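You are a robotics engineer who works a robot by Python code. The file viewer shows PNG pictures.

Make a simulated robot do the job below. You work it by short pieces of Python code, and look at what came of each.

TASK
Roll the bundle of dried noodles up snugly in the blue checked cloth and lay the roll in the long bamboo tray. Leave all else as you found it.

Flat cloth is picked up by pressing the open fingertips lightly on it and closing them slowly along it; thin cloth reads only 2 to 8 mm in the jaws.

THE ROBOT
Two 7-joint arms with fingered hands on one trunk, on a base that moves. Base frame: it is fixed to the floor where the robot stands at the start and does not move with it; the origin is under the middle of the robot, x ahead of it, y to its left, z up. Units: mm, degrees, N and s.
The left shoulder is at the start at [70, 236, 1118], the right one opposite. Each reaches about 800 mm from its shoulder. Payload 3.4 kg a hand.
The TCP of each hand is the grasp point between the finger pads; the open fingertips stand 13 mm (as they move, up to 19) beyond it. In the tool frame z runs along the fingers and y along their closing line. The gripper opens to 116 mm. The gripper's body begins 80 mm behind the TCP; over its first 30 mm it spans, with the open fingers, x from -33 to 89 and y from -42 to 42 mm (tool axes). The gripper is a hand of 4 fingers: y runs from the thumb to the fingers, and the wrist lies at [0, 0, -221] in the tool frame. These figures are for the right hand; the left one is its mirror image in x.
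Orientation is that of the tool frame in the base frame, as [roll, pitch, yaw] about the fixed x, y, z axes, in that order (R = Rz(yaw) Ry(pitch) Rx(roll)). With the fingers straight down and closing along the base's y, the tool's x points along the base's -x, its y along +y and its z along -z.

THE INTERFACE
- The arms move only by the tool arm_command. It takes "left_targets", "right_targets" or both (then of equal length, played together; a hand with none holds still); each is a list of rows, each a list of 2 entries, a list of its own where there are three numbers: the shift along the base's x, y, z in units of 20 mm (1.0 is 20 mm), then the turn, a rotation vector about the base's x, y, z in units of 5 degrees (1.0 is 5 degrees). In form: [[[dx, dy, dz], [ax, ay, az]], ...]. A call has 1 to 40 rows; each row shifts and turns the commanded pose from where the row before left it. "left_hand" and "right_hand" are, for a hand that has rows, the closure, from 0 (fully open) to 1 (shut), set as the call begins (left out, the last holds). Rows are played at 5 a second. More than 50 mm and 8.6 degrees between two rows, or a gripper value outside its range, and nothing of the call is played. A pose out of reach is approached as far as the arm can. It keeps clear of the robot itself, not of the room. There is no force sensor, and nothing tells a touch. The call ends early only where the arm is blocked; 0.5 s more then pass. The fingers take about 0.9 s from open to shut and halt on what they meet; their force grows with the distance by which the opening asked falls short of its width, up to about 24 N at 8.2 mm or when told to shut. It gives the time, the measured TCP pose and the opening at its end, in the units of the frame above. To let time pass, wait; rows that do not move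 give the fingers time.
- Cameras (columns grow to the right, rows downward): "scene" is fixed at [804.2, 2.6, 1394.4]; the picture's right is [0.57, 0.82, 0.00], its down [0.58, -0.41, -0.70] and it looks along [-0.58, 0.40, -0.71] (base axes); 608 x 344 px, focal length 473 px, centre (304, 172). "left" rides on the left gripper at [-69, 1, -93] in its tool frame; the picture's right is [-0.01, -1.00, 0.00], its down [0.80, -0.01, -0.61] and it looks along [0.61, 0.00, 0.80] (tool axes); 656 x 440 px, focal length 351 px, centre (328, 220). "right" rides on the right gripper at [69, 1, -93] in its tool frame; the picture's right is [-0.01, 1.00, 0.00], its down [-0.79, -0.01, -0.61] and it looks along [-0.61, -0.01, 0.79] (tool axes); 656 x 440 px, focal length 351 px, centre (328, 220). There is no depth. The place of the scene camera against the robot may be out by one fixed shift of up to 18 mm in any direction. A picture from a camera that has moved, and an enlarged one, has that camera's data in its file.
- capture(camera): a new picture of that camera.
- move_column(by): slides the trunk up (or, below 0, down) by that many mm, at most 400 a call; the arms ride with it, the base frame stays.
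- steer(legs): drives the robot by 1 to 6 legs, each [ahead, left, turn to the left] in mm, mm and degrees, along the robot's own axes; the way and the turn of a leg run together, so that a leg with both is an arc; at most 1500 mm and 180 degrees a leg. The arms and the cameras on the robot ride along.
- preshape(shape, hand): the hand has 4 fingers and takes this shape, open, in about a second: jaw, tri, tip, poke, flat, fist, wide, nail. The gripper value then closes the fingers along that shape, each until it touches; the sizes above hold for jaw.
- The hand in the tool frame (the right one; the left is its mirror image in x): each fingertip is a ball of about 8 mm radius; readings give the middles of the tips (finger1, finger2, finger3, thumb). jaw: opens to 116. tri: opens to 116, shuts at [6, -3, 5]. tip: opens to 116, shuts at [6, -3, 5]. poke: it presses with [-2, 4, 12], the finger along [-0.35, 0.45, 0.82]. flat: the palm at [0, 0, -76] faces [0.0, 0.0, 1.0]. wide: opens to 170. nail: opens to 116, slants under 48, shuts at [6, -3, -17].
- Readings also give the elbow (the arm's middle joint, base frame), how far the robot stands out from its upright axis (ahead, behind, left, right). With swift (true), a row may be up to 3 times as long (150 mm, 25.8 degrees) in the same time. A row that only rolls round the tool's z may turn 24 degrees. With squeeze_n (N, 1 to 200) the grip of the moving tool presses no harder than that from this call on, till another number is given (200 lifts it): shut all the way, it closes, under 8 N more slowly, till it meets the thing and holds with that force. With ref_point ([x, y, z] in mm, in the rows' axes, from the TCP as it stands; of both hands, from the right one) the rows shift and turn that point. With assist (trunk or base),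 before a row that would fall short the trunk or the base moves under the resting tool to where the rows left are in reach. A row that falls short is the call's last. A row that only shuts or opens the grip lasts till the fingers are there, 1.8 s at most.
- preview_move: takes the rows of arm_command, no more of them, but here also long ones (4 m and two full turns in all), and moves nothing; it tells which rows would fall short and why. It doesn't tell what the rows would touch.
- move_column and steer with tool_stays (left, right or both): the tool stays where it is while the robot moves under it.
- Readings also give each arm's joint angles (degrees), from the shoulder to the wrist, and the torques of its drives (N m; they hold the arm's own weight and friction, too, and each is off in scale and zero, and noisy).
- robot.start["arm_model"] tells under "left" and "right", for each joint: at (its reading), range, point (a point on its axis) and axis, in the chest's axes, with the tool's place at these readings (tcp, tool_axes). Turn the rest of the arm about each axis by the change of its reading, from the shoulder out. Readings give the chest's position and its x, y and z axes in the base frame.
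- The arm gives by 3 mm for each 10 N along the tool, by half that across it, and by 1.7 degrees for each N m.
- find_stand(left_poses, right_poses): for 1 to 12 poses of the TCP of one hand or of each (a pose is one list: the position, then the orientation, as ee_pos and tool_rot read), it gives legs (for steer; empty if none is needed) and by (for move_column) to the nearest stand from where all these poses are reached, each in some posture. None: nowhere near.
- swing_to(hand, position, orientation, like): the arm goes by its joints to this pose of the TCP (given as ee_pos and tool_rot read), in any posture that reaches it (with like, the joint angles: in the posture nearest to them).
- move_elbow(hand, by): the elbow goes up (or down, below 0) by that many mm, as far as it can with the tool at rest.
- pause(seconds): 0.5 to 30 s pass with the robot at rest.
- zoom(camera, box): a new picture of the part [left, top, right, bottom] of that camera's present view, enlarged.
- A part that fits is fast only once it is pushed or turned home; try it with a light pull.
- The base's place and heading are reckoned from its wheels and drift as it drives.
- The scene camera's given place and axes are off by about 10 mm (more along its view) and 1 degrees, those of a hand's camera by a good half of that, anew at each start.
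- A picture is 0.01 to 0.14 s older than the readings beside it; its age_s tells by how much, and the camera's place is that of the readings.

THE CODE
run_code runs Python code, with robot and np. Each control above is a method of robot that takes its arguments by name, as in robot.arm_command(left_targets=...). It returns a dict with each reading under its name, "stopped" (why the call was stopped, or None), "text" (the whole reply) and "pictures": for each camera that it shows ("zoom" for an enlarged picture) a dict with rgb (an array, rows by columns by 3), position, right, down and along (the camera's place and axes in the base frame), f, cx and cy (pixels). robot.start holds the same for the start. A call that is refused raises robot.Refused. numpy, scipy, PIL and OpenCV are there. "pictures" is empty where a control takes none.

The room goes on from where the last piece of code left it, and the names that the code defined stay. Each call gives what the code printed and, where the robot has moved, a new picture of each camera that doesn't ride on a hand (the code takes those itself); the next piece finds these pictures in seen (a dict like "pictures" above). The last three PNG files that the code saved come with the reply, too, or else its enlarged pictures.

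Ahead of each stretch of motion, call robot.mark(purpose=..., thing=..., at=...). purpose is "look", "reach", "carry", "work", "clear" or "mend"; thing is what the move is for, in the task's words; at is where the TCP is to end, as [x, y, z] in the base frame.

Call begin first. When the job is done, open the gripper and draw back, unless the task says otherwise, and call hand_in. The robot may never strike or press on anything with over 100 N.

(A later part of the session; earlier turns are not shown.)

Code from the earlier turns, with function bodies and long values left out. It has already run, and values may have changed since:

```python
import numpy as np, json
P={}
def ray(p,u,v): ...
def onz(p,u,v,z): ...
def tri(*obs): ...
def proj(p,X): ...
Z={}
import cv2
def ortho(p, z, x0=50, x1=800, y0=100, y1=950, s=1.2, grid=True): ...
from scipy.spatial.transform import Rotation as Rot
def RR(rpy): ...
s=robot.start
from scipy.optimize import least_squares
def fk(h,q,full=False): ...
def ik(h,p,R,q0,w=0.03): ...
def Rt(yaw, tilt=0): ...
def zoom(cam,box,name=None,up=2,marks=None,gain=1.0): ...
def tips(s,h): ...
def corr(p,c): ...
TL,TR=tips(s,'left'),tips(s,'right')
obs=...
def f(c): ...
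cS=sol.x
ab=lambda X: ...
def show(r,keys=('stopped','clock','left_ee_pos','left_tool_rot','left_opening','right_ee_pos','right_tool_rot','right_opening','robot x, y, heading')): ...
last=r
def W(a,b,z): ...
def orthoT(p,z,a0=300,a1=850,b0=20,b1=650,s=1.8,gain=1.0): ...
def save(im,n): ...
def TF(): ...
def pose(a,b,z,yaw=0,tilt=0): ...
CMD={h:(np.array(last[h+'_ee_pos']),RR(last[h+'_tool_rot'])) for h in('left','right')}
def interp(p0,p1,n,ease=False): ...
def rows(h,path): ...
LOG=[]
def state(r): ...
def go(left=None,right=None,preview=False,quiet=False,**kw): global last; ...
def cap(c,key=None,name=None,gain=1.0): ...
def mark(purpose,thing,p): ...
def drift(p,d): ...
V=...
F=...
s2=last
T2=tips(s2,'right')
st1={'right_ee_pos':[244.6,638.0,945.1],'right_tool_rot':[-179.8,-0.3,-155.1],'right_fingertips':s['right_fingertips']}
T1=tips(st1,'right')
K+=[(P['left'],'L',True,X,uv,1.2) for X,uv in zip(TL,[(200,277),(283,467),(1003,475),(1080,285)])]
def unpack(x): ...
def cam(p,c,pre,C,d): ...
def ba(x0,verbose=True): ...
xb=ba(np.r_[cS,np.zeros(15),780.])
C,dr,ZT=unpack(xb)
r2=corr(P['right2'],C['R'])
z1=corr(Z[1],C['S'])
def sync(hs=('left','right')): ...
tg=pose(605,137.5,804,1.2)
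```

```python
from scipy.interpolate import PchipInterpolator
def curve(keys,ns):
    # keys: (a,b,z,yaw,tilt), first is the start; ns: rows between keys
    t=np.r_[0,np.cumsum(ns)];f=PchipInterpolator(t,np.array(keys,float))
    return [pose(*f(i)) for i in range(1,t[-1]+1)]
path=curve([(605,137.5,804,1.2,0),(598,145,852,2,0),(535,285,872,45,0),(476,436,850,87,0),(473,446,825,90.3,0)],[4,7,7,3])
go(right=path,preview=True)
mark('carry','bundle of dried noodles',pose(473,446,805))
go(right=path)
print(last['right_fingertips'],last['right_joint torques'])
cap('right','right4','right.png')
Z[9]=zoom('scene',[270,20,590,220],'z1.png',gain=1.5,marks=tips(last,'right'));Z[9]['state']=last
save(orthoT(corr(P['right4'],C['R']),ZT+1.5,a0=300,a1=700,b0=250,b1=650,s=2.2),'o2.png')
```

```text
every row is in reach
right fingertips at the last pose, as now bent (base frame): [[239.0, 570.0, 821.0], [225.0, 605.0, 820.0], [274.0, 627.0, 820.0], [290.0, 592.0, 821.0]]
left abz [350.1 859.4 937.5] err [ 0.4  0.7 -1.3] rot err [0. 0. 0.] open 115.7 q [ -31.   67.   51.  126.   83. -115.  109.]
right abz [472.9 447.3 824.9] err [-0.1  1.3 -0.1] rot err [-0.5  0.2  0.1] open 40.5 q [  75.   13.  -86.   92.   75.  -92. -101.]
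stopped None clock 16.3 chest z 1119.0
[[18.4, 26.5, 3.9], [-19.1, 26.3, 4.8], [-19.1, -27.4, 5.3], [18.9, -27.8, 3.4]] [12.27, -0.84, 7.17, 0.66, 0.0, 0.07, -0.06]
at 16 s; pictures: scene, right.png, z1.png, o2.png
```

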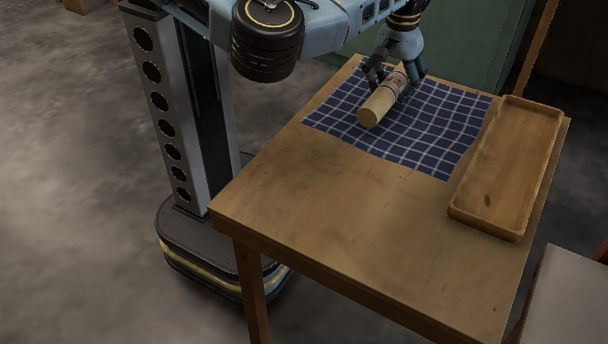

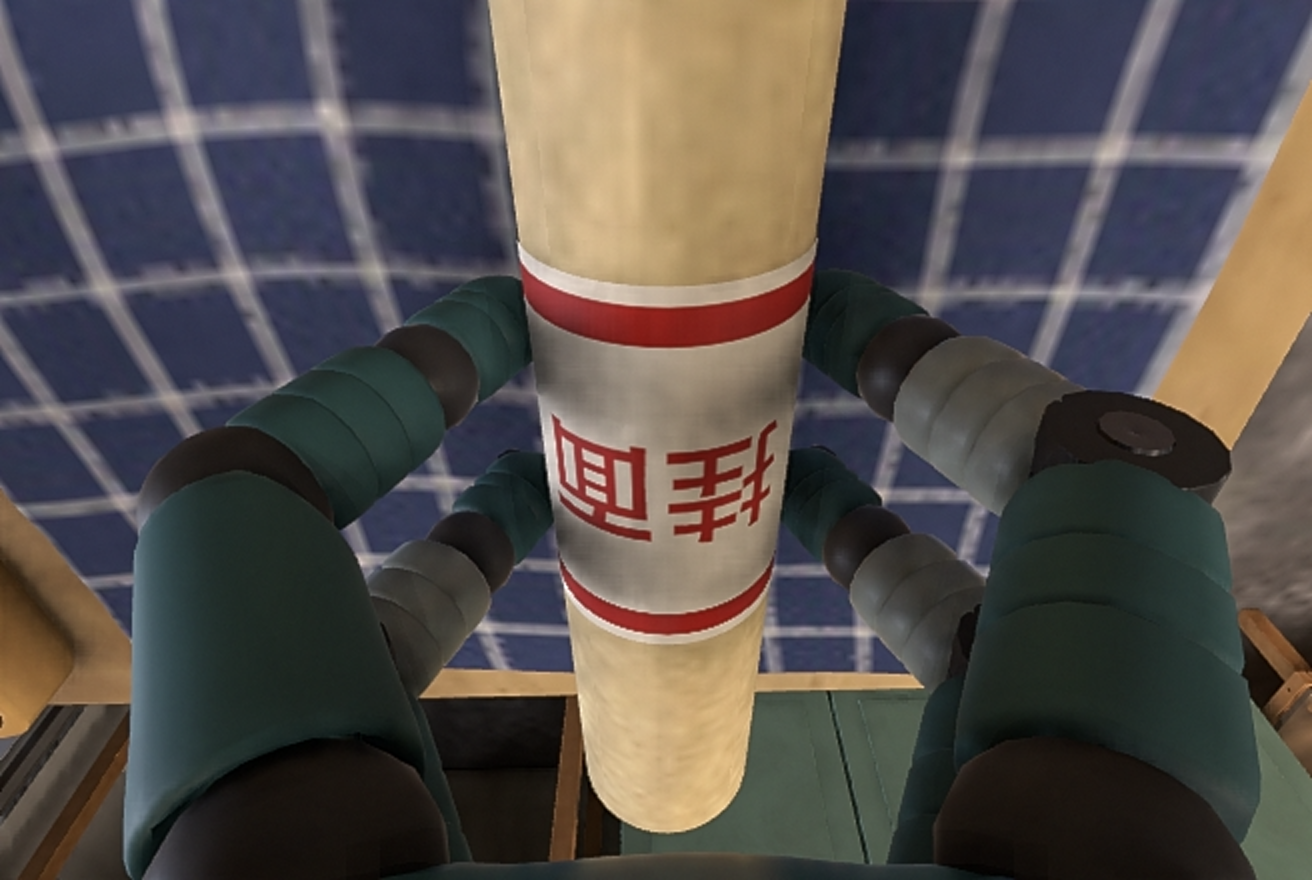

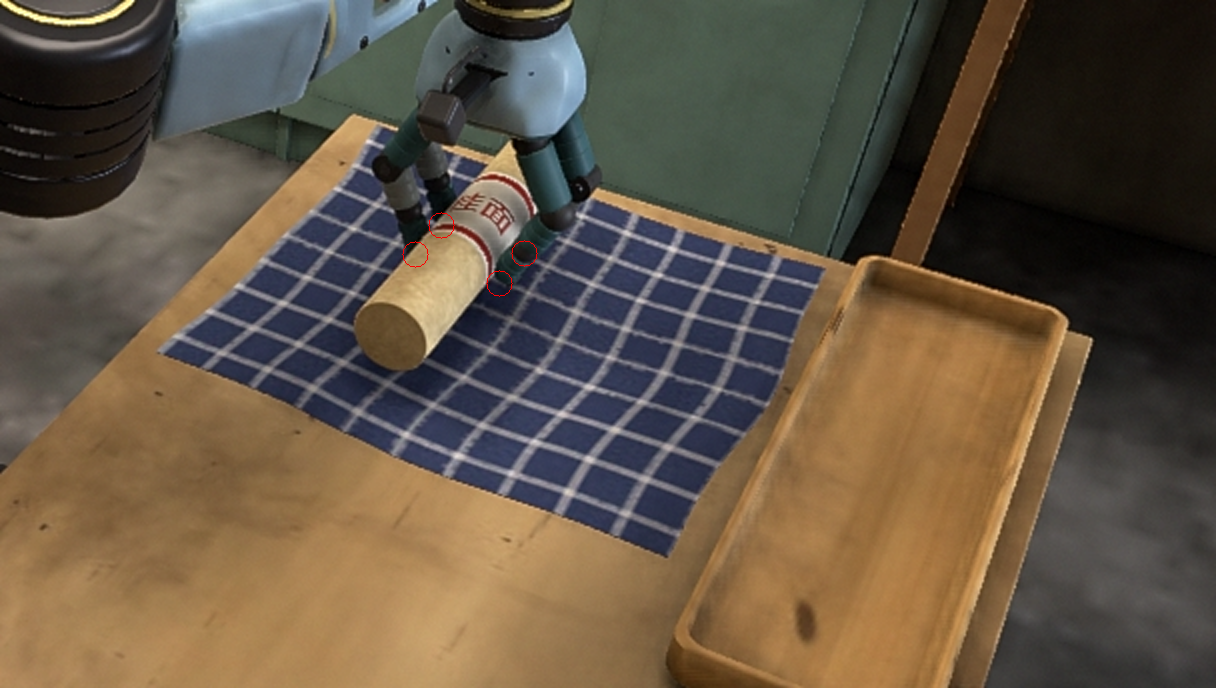

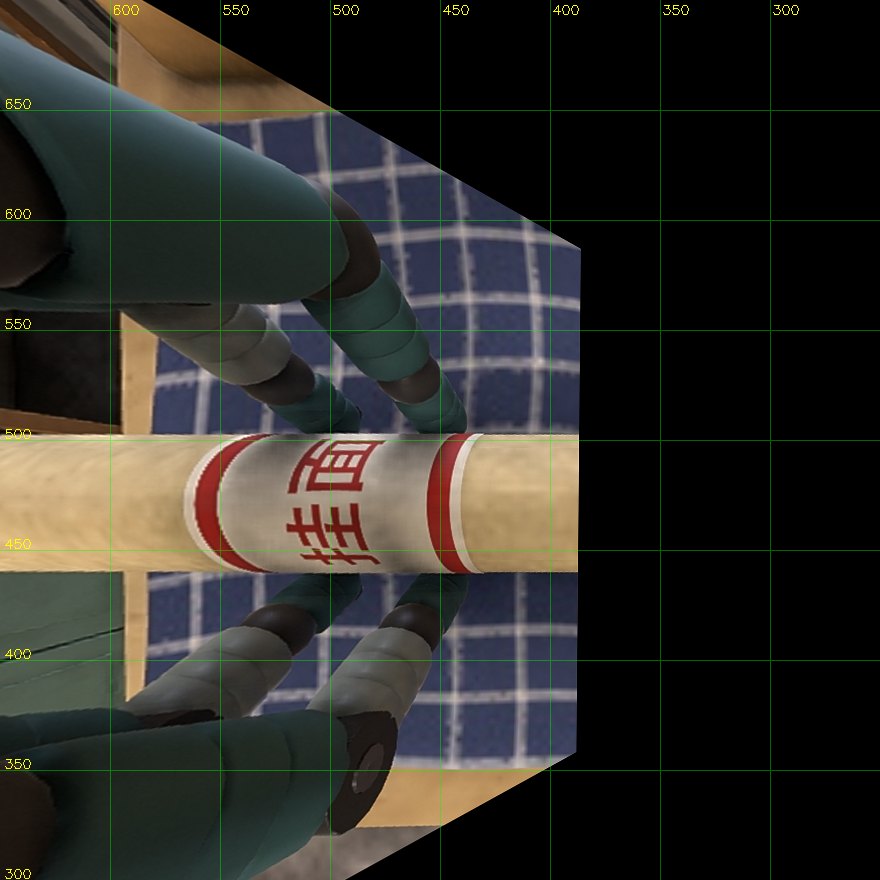

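```python
mark('carry','bundle of dried noodles',pose(473,443,805))
go(right=curve([(473,446,825,90.3,0),(473,443,809,90.3,0),(473,443,805,90.3,0)],[2,2]))
print(last['right_fingertips'],last['right_joint torques'])
cap('right','right5')
mark('clear','bundle of dried noodles',pose(473,443,805))
go(right=[CMD['right']]*2,right_hand=0.48)
print(last['right_fingertips'],last['right_joint torques'])
cap('right','right6','right.png');
```

```text
left abz [350.1 859.3 937.6] err [ 0.4  0.6 -1.2] rot err [-0.   0.   0.1] open 115.7 q [ -31.   67.   51.  126.   83. -115.  109.]
right abz [473.  443.1 807.2] err [0.  0.1 2.2] rot err [-0.5  0.1  0.1] open 40.5 q [  73.   14.  -87.   91.   74.  -90. -101.]
stopped None clock 17.4 chest z 1119.0
[[18.4, 26.5, 3.9], [-19.1, 26.3, 4.8], [-19.1, -27.4, 5.3], [18.9, -27.8, 3.4]] [12.42, -1.18, 7.16, 0.59, 0.05, 0.03, -0.04]
left abz [349.9 859.4 937.6] err [ 0.2  0.7 -1.2] rot err [0. 0. 0.] open 115.7 q [ -31.   67.   51.  126.   83. -115.  109.]
right abz [473.4 442.1 805.6] err [ 0.4 -0.9  0.6] rot err [-0.5  0.1  0.1] open 60.3 q [  73.   14.  -87.   92.   73.  -90. -101.]
stopped None clock 18.7 chest z 1119.0
[[19.1, 37.5, 5.2], [-19.5, 38.1, 5.2], [-18.4, -37.6, 4.9], [18.7, -38.2, 3.6]] [11.93, -0.52, 6.55, 0.35, 0.11, -0.04, -0.02]
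at 19 s; pictures: scene, right.png
```

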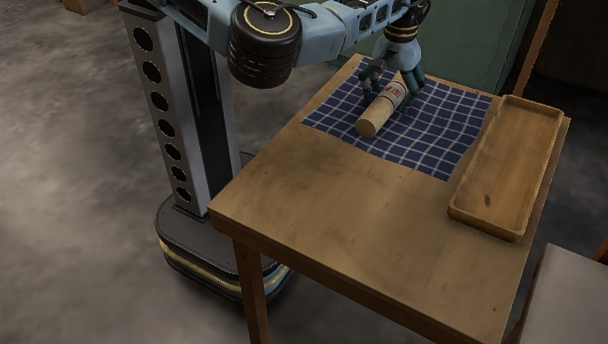

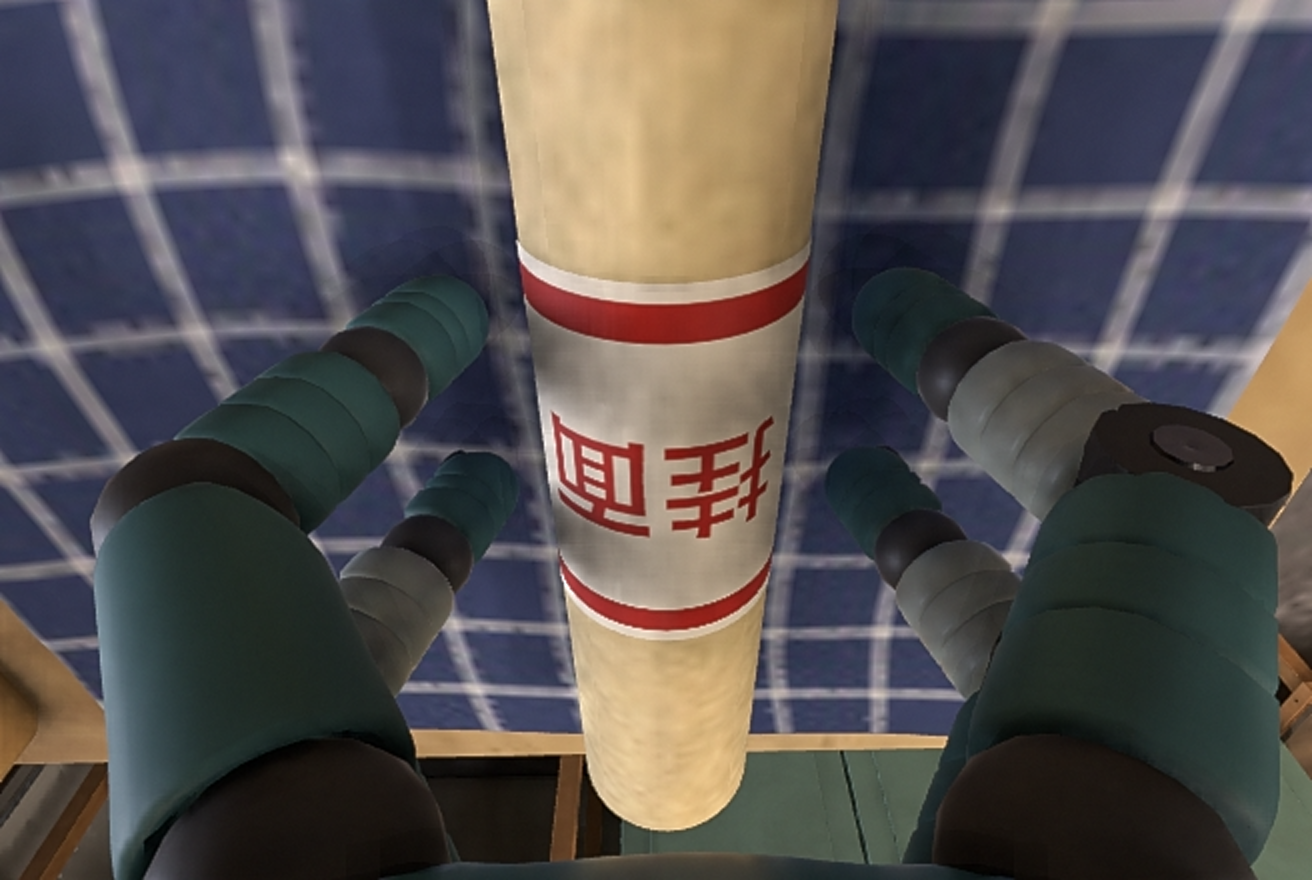

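```python
mark('reach','near edge of the blue checked cloth',pose(378,371,822))
go(right=curve([(473,443,805,90.3,0),(470,441,845,90.3,0),(415,398,850,90.3,0),(378,371,822,90.3,0)],[3,3,4]))
cap('right','right7','right.png')
tg=pose(378,545,845,90.3)
qn,e=ik('left',np.array([378-46,545-416,845-1118]),Rt(89),np.array([75,30,-90,110,75,-90,-90.]));print(qn,e)
print(robot.find_stand(left_poses=[list(tg[0])+list(Rot.from_matrix(tg[1]).as_euler('xyz',degrees=True))])['text'])
```

```text
left abz [349.9 859.4 937.6] err [ 0.2  0.7 -1.2] rot err [0. 0. 0.] open 115.7 q [ -31.   67.   51.  126.   83. -115.  108.]
right abz [377.9 372.2 822.2] err [-0.1  1.2  0.2] rot err [-0.5  0.1  0.1] open 60.3 q [ 71.  32. -88. 123.  72. -93. -88.]
stopped None clock 21.3 chest z 1118.7
[ 83.1  49.9 -94.3 131.8  80.4 -85.8 -98.6] 0.004229761156498911
legs: []
by: 0.0
at 21 s; pictures: scene, right.png
```

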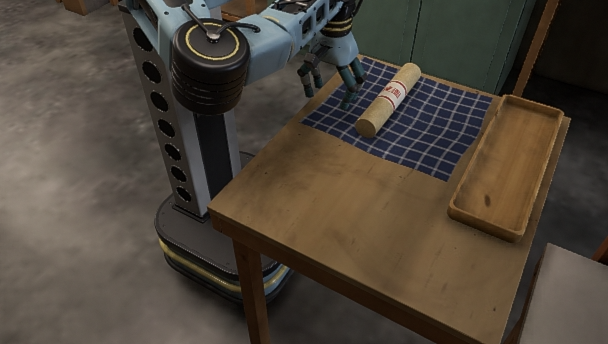

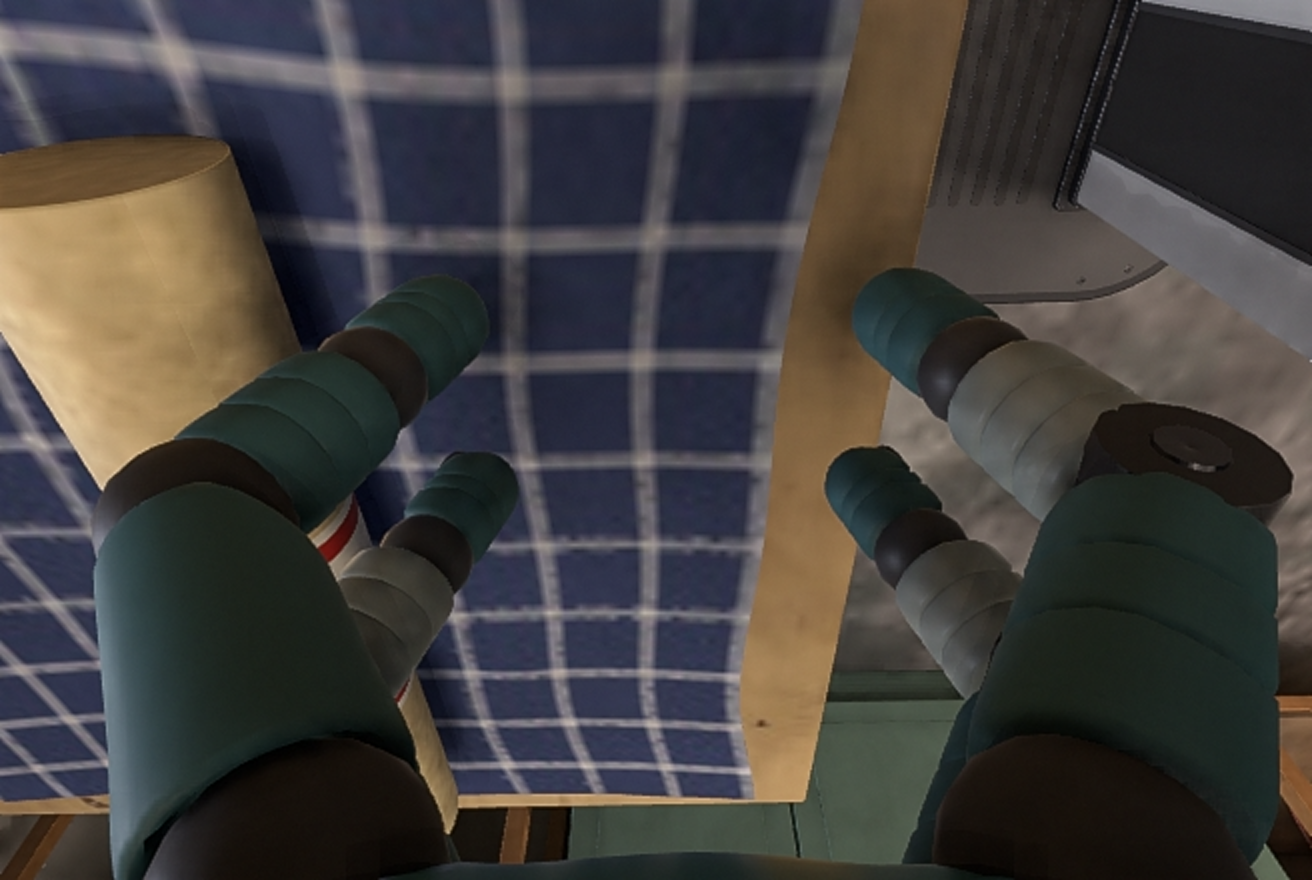

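```python
tg=pose(378,570,890,90.3)
mark('reach','near edge of the blue checked cloth',tg)
r=robot.swing_to(hand='left',position=tg[0].tolist(),orientation=Rot.from_matrix(tg[1]).as_euler('xyz',degrees=True).tolist(),like=[78,45,-88,125,76,-95,-95]);last=r
CMD['left']=tg;state(r)
cap('left','left2','left.png')
for bl in (530,515,500):
    print(bl);go(left=interp(tg,pose(378,bl,822,90.3),4),preview=True)
```

```text
left abz [378.6 570.9 889.9] err [ 0.6  0.9 -0.1] rot err [0.1 0.1 0.1] open 115.7 q [  79.   54.  -80.  135.   86.  -95. -101.]
right abz [378.1 371.7 822.2] err [0.1 0.7 0.2] rot err [-0.5  0.1  0.1] open 60.3 q [ 71.  31. -88. 123.  73. -93. -88.]
stopped None clock 25.2 chest z 1118.1
530
every row is in reach
left fingertips at the last pose, as now bent (base frame): [[67.0, 627.0, 817.0], [83.0, 593.0, 817.0], [203.0, 646.0, 817.0], [188.0, 681.0, 817.0]]
515
every row is in reach
left fingertips at the last pose, as now bent (base frame): [[73.0, 614.0, 817.0], [89.0, 579.0, 817.0], [209.0, 632.0, 817.0], [194.0, 667.0, 817.0]]
500
every row is in reach
left fingertips at the last pose, as now bent (base frame): [[79.0, 600.0, 817.0], [95.0, 565.0, 817.0], [215.0, 619.0, 817.0], [200.0, 653.0, 817.0]]
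at 25 s; pictures: scene, left.png
```

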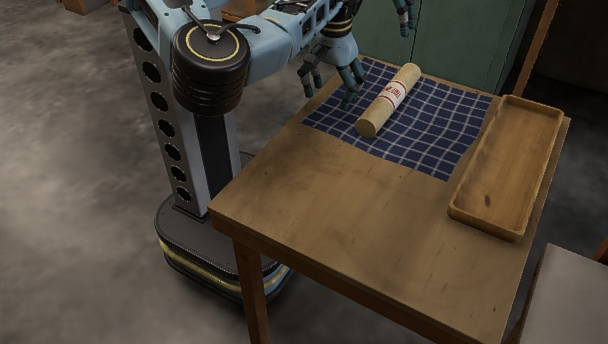

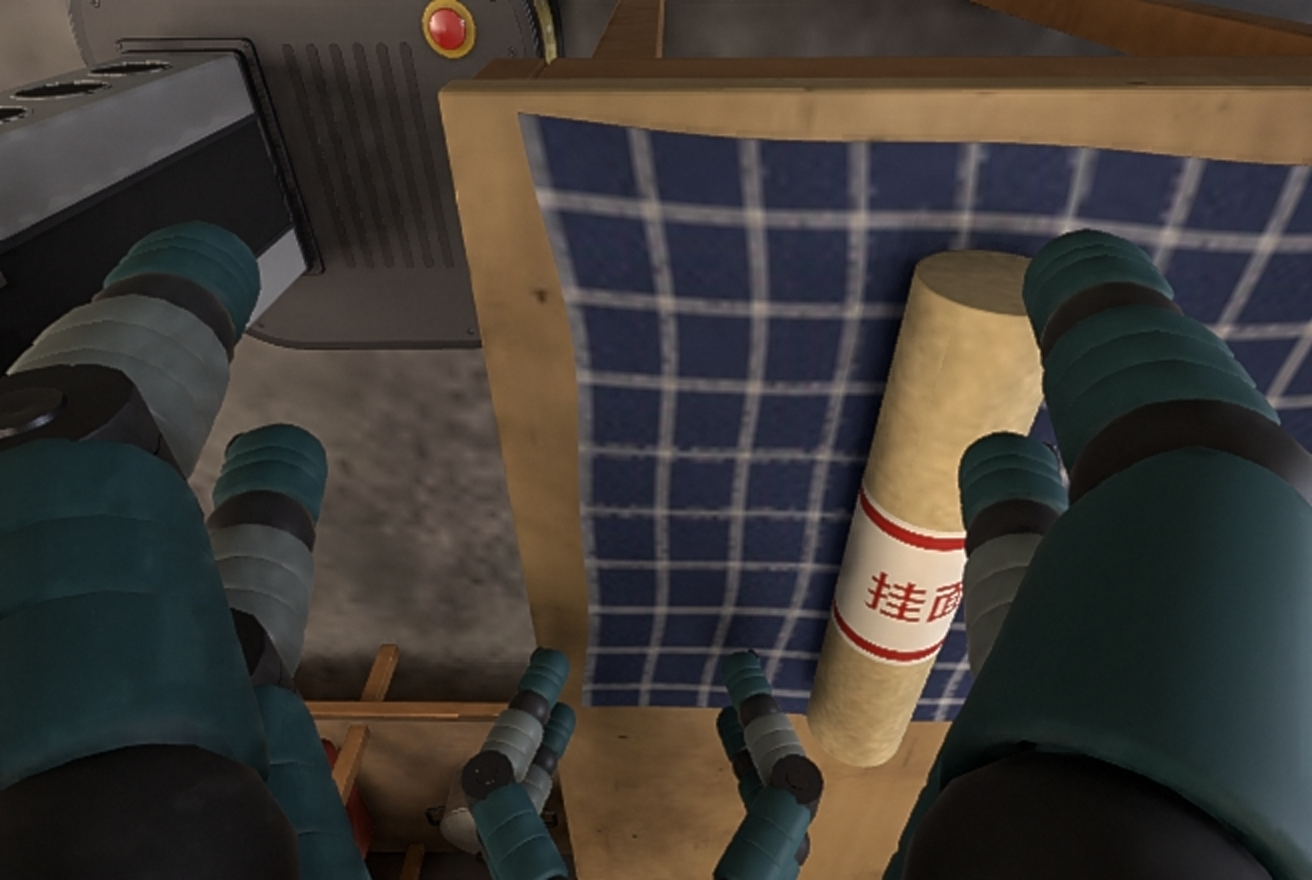

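```python
V['L2']=(P['left2'],'L',False);V['R7']=(P['right7'],'R',False)
F['TNL']=[('L2',439,92),('R7',805,802),('S7',267,54)]
F['cNL']=[('L2',519,113),('R7',752,798),('S7',298,67)]
F['G']=[('L2',542,294),('R7',763,723),('S7',254,111)]
F['cNR'].append(('L2',584,705));F['B'].append(('L2',623,737))
for n,l,r_ in [('c14',(662,566),(646,460)),('c24',(733,568),(527,463)),('c15',(661,513),(648,545)),('c25',(738,516),(540,547)),('c16',(664,453),(647,615)),('c26',(745,457),(549,614)),('c17',(669,382),(646,675)),('c27',(757,387),(557,677)),('c13',(659,611),(644,360)),('c12',(651,652),(652,238)),('c11',(645,689),(675,85))]:
    F[n]=[('L2',)+l,('R7',)+r_]
TL2=tips(last,'left');TR2=tips(last,'right')
K+=[(P['left2'],'L',False,TR2[1],(550,668),1.2),(P['left2'],'L',False,TR2[2],(743,671),1.2)]
xb=ba(xb);C,dr,ZT=unpack(xb)
for n in ['TNL','cNL','G','cNR','B','c11','c14','c17']: print(n,[ab(onz(cam(*V[k],C,dr),u/2,v/2,ZT+(1.5 if n[0]=='c' else 0)))[:2] for k,u,v in F[n]])
o1=orthoT(corr(P['left2'],C['L']),ZT+1.5,a0=300,a1=520,b0=270,b1=630,s=3.2)
o2=orthoT(corr(P['right7'],C['R']),ZT+1.5,a0=300,a1=520,b0=270,b1=630,s=3.2)
save(o1,'o1.png');save(o2,'o2.png')
```

```text
{'S': array([ 4.4,  6.3, 29.8,  0.2, -0.2, -0.2]), 'R': array([-2.3,  1.5, -8.9,  0.1, -0. ,  0.4]), 'L': array([ 2.6,  3.4,  2.3, -0.1, -0.4, -0.3])} [3.3 3.4 0.4] 779.9819615767178 sd z 0.5704290954793865 rms 0.617821390733957 1.8429740782972486
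TNL [array([320.5, 593.1]), array([320.2, 593.7]), array([321., 593.])]
cNL [array([341.5, 588.6]), array([342.7, 586.9]), array([343.6, 587.7])]
G [array([343. , 535.2]), array([342.4, 535.2]), array([342.4, 536.1])]
cNR [array([346.1, 306.2]), array([344.8, 306. ]), array([345.6, 308.4])]
B [array([363.8, 276.6]), array([364.1, 277.2]), array([363.3, 277.1]), array([365. , 276.1])]
c11 [array([376.6, 323.4]), array([376.2, 325.5])]
c14 [array([383.3, 412.7]), array([382.8, 412.2])]
c17 [array([383.9, 504.2]), array([384.2, 503.5])]
at 25 s; pictures: o1.png, o2.png
```

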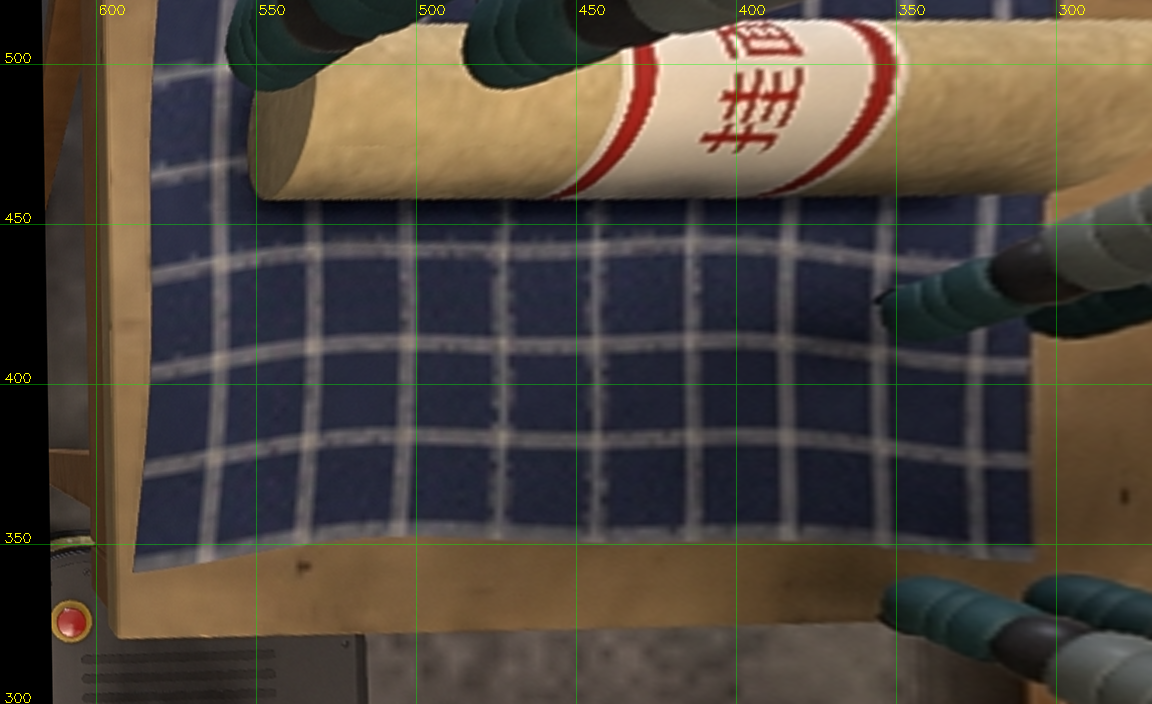

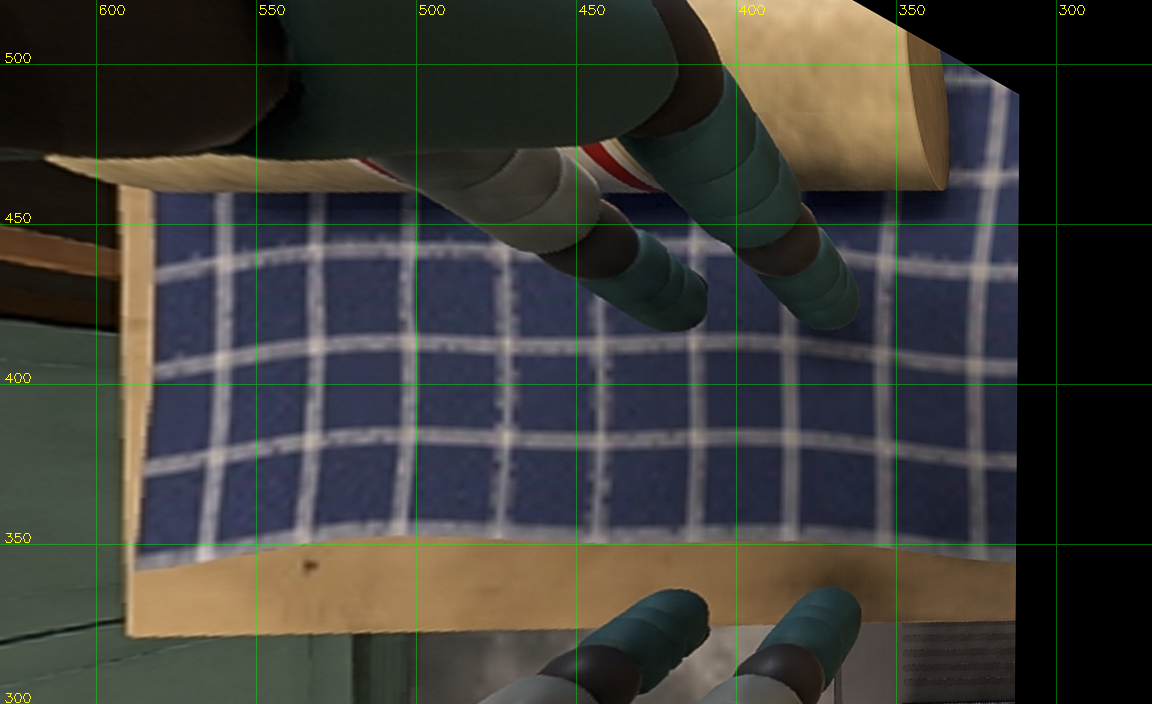

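```python
BL,BR,YW=515,373,90.3
cl=lambda o:1-o/116
mark('reach','near edge of the blue checked cloth',pose(383,BR,794))
pl=curve([(378,570,890,YW,0),(383,BL+3,815,YW,0),(383,BL,797,YW,0),(383,BL,794,YW,0)],[5,3,2])
pr=curve([(378,371,822,YW,0),(383,BR,812,YW,0),(383,BR,797,YW,0),(383,BR,794,YW,0)],[5,3,2])
go(pl+[pl[-1]],pr+[pr[-1]],left_hand=cl(36),right_hand=cl(36))
def ft():
    for h in('left','right'): print(h,[ab(X).round(1).tolist() for X in tips(last,h)],last[h+'_joint torques'])
ft()
def look(g=1.5,box=[285,30,505,190]):
    cap('left','L','left.png',g);cap('right','R','right.png',g);Z['s']=zoom('scene',box,'z1.png',gain=1.7)
look()
```

```text
left abz [382.7 516.3 795.7] err [-0.3  1.3  1.7] rot err [0.2 0.2 0.1] open 35.8 q [ 69.  40. -90. 125.  69. -88. -96.]
right abz [383.2 372.5 794.1] err [ 0.2 -0.5  0.1] rot err [-0.4 -0.   0.2] open 34.5 q [ 69.  31. -90. 120.  69. -90. -90.]
stopped None clock 27.7 chest z 1118.2
left [[357.3, 535.4, 791.8], [357.2, 497.0, 790.4], [408.8, 496.8, 791.6], [408.4, 535.9, 790.8]] [8.48, -0.03, 5.27, 1.04, -0.11, 0.11, 0.14]
right [[356.5, 353.2, 788.9], [356.4, 391.0, 789.4], [408.8, 392.6, 790.0], [409.2, 353.7, 789.0]] [8.88, 0.65, 5.33, 0.9, 0.15, -0.06, -0.03]
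at 28 s; pictures: scene, left.png, right.png, z1.png
```

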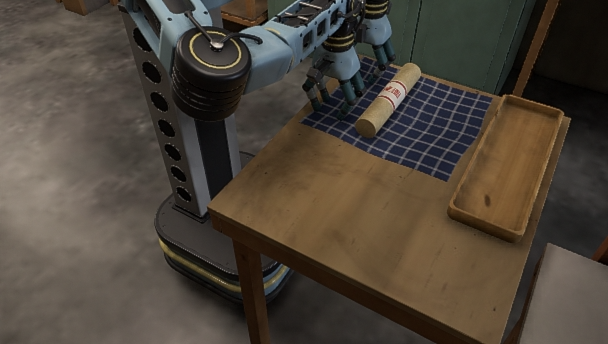

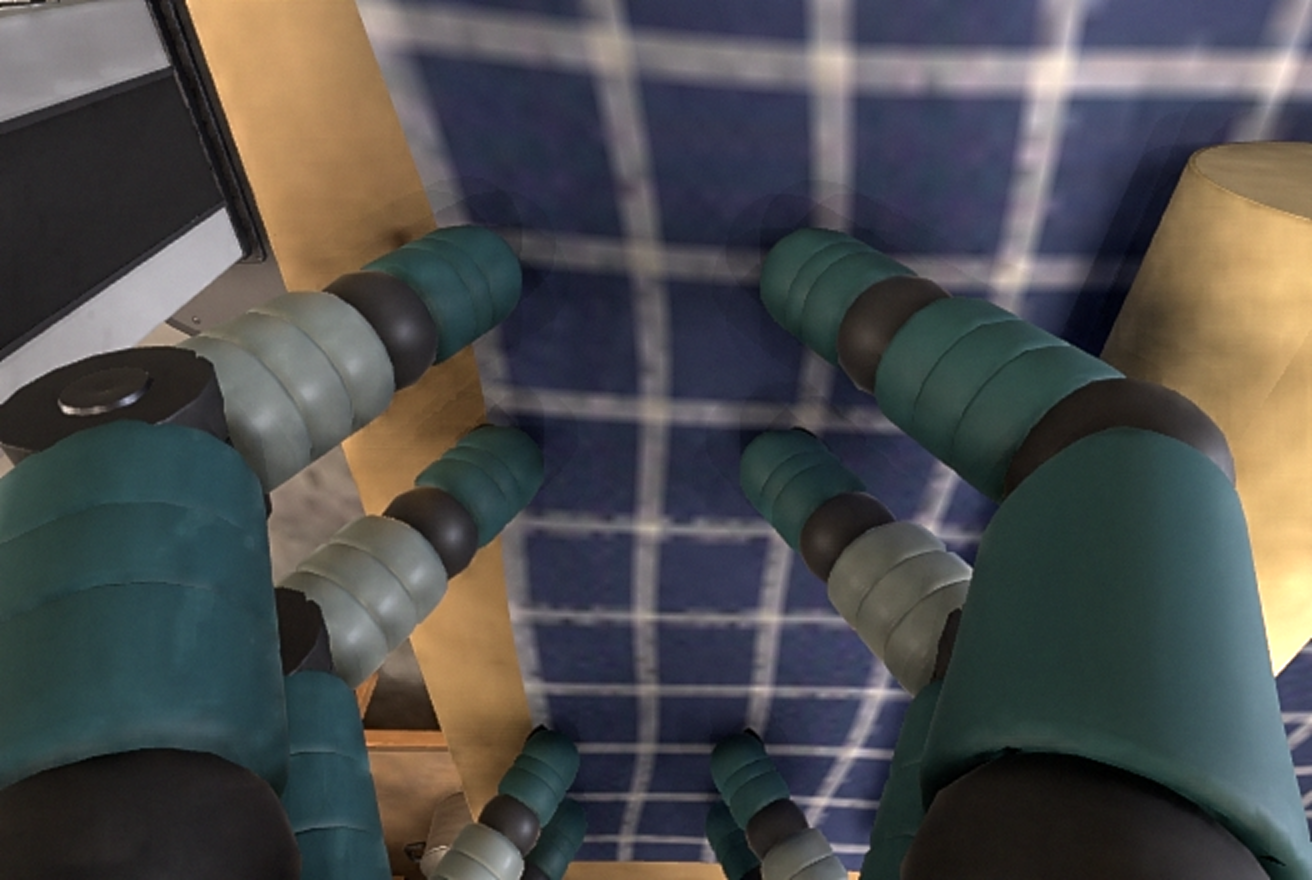

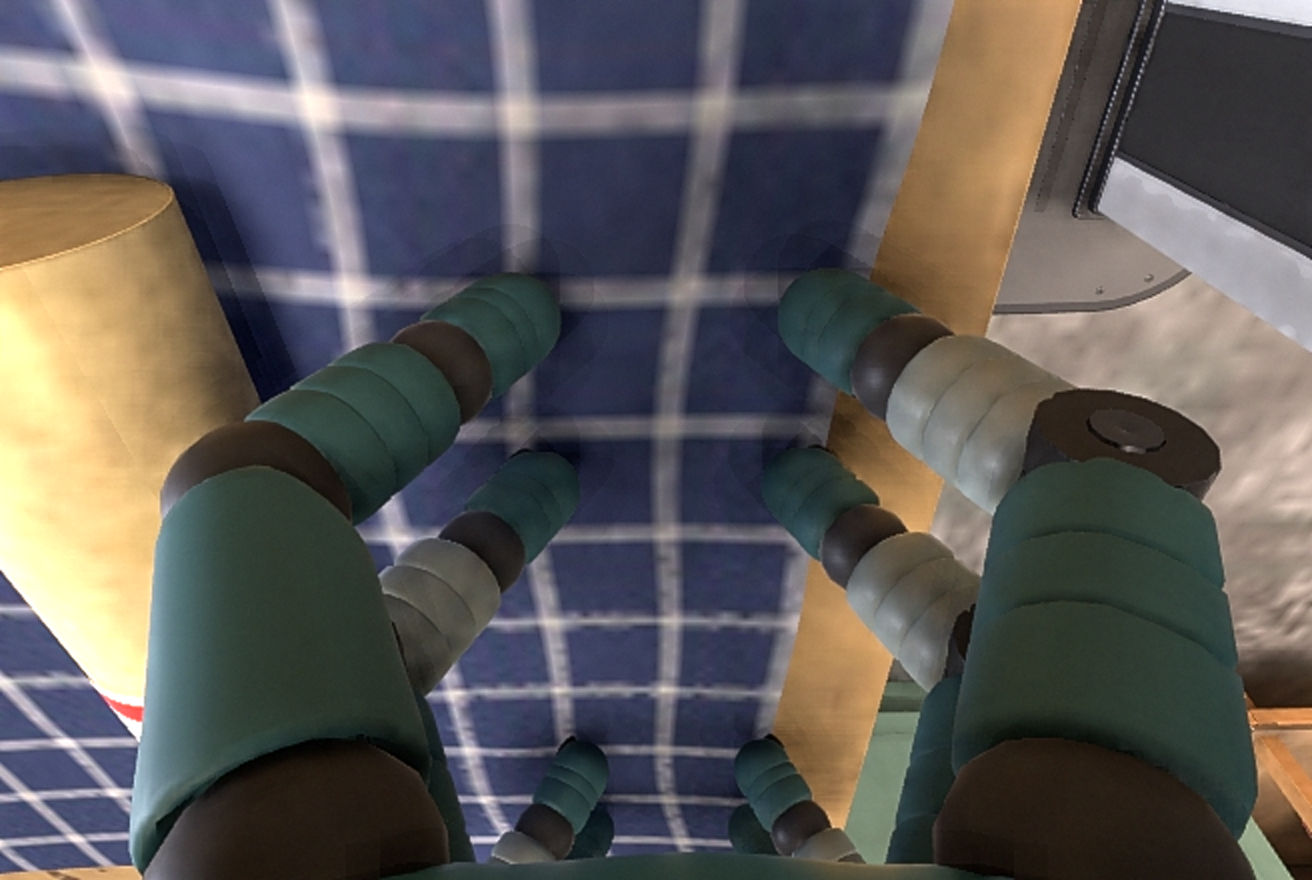

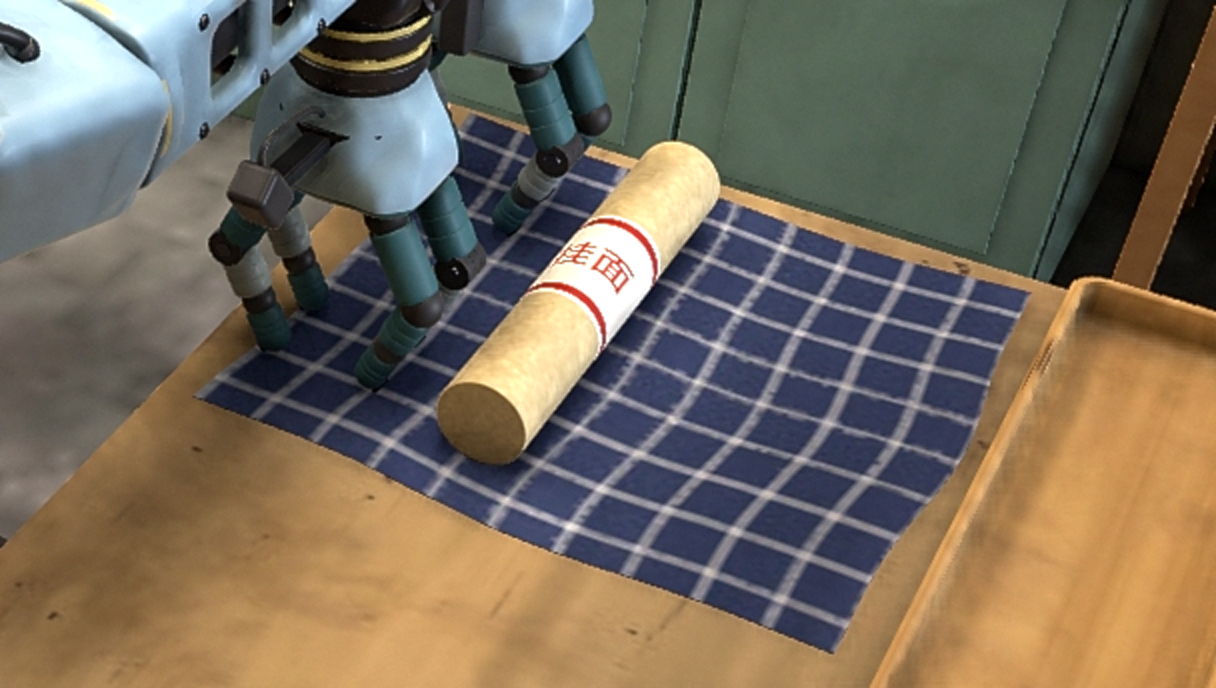

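```python
for c,r_ in LOG[-3:]:
    print(r_['right_joint torques'],r_['right_joint angles'],r_['left_joint torques'])
print(r['left_joint torques'],r['left_joint angles'],r['right_joint torques'])
def jac(h,q):
    p0,_=fk(h,q);return np.array([(fk(h,np.array(q)+np.eye(7)[i]*.01)[0]-p0)/np.radians(.01)/1000 for i in range(7)])
np.set_printoptions(precision=2)
print(jac('right',last['right_joint angles'])[:,2],jac('left',last['left_joint angles'])[:,2])
for i in range(2):
    rr=robot.capture(camera='scene');print({k:v for k,v in rr.items() if k not in('pictures','text')})
# heights of cloth under the hand cameras
for h,k,c,pts in [('right','R','R',{'c11':(711,112),'c21':(516,112),'c12':(682,289),'c14':(665,534),'c15':(669,622)})]:
    pass
save(orthoT(corr(P['L'],C['L']),ZT+1.5,a0=300,a1=520,b0=270,b1=630,s=3.2,gain=1.4),'o1.png')
save(orthoT(corr(P['R'],C['R']),ZT+1.5,a0=300,a1=520,b0=270,b1=630,s=3.2,gain=1.4),'o2.png')
```

```text
[11.93, -0.52, 6.55, 0.35, 0.11, -0.04, -0.02] [73.0, 13.6, -87.1, 91.5, 73.4, -89.6, -101.4] [3.63, 8.24, 5.0, 0.44, 0.0, 0.1, 0.11]
[9.12, 0.68, 5.7, 0.7, 0.1, 0.0, 0.01] [71.3, 31.5, -87.8, 123.2, 72.5, -92.7, -87.9] [3.74, 8.54, 5.09, 0.51, 0.0, 0.12, 0.12]
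[8.88, 0.65, 5.33, 0.9, 0.15, -0.06, -0.03] [69.1, 31.0, -90.2, 120.4, 69.0, -90.0, -89.5] [8.48, -0.03, 5.27, 1.04, -0.11, 0.11, 0.14]
[8.41, 1.15, 5.23, 0.15, -0.05, 0.1, 0.14] [78.7, 53.7, -80.0, 134.7, 85.7, -95.4, -100.8] [9.62, 0.26, 5.75, 0.43, 0.09, 0.01, -0.02]
[ 0.26 -0.07  0.28  0.11 -0.   -0.   -0.  ] [ 0.26 -0.05  0.27  0.11 -0.   -0.   -0.  ]
{'stopped': None, 'taken': ''}
{'stopped': None, 'taken': ''}
at 28 s; pictures: o1.png, o2.png
```

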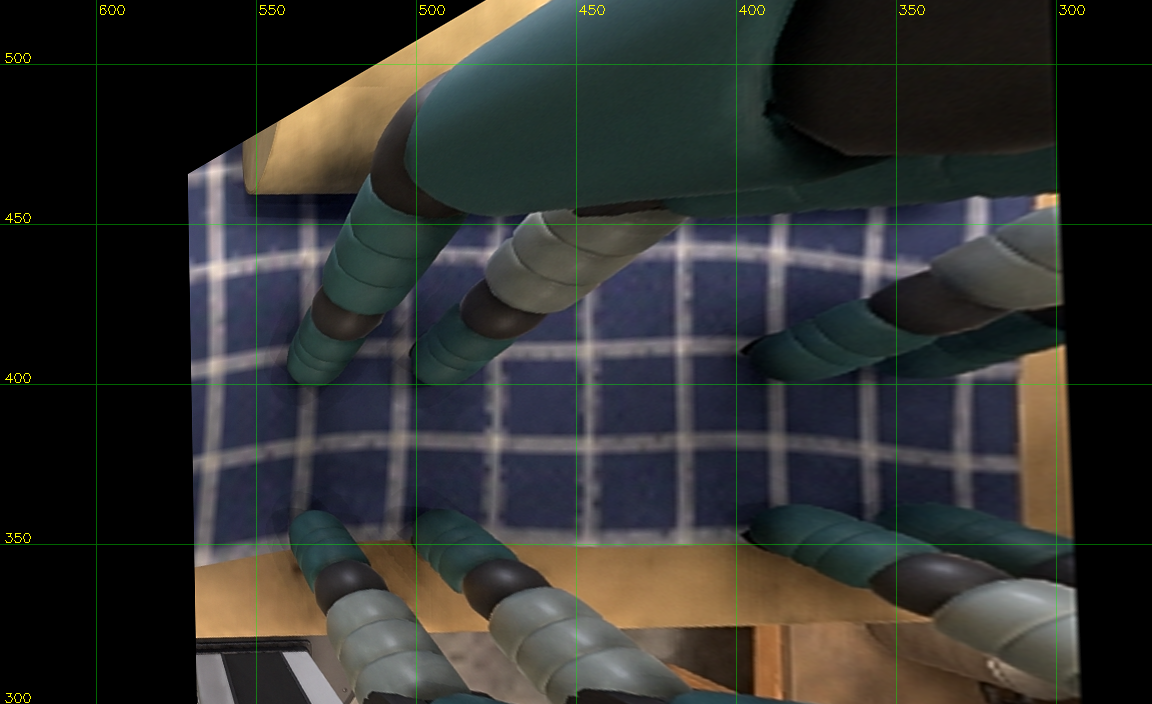

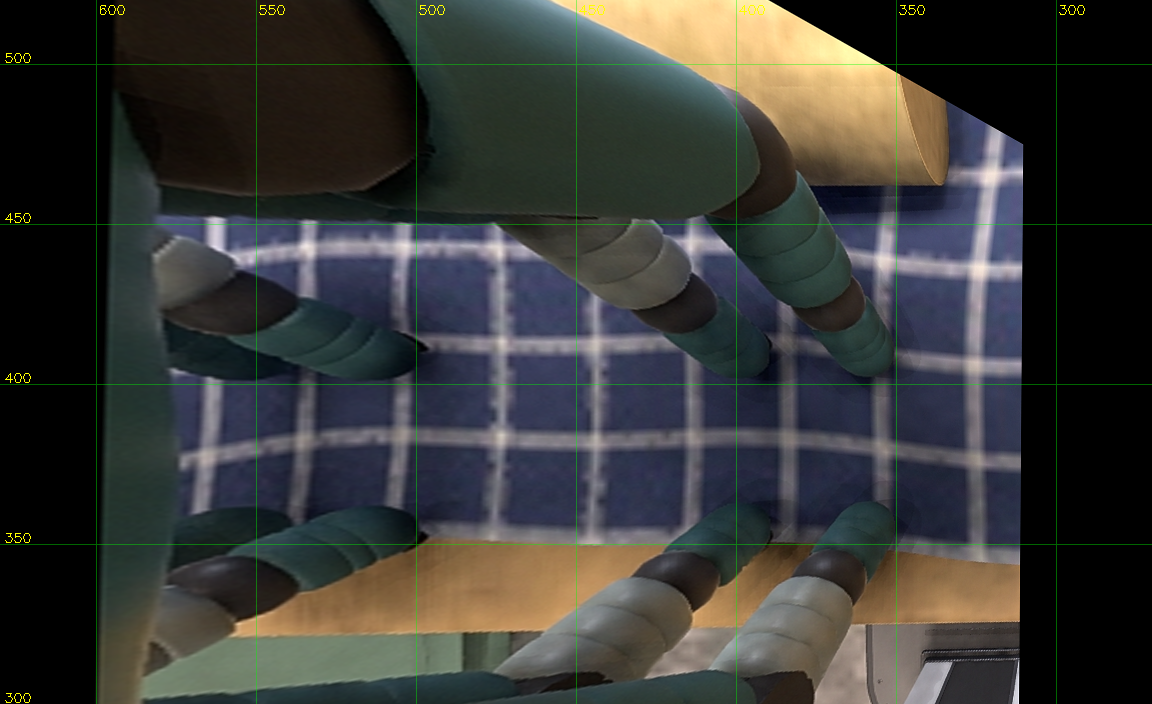

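```python
mark('reach','near edge of the blue checked cloth',pose(386,BR,791))
go(curve([(383,BL,794,YW,0),(386,BL,793,YW,0),(386,BL,790,YW,0)],[1,2]),curve([(383,BR,794,YW,0),(385.5,BR,793.5,YW,0),(385.5,BR,791.3,YW,0)],[1,2]))
ft();print(last['left_fingertips'],last['right_fingertips'])
cap('left','L');cap('right','R')
save(orthoT(corr(P['L'],C['L']),ZT+1.5,a0=300,a1=520,b0=270,b1=630,s=3.2,gain=1.4),'o1.png')
save(orthoT(corr(P['R'],C['R']),ZT+1.5,a0=300,a1=520,b0=270,b1=630,s=3.2,gain=1.4),'o2.png')
```

```text
left abz [385.34 515.06 794.8 ] err [-0.66  0.06  4.8 ] rot err [0.2 0.1 0.1] open 36.6 q [ 69.  40. -90. 124.  69. -88. -96.]
right abz [384.41 373.49 794.5 ] err [-1.09  0.49  3.2 ] rot err [-0.5 -0.  -0. ] open 35.8 q [ 69.  31. -90. 120.  69. -90. -90.]
stopped None clock 29.0 chest z 1117.8
left [[360.0, 534.0, 791.5], [359.8, 496.0, 790.4], [410.5, 496.0, 791.6], [411.2, 533.5, 791.2]] [6.87, 1.17, 2.5, 0.01, -0.29, 0.41, 0.08]
right [[357.6, 354.3, 789.4], [358.2, 392.5, 790.8], [410.7, 392.6, 790.3], [410.3, 354.6, 789.5]] [8.37, -0.13, 4.24, -0.26, -0.05, 0.16, -0.05]
[[-19.1, 25.2, 3.4], [18.9, 25.7, 4.4], [19.3, -25.0, 3.1], [-18.2, -26.0, 3.6]] [[19.0, 26.9, 5.3], [-19.2, 26.1, 3.5], [-19.0, -26.4, 4.0], [19.0, -25.8, 5.2]]
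at 29 s; pictures: scene, o1.png, o2.png
```

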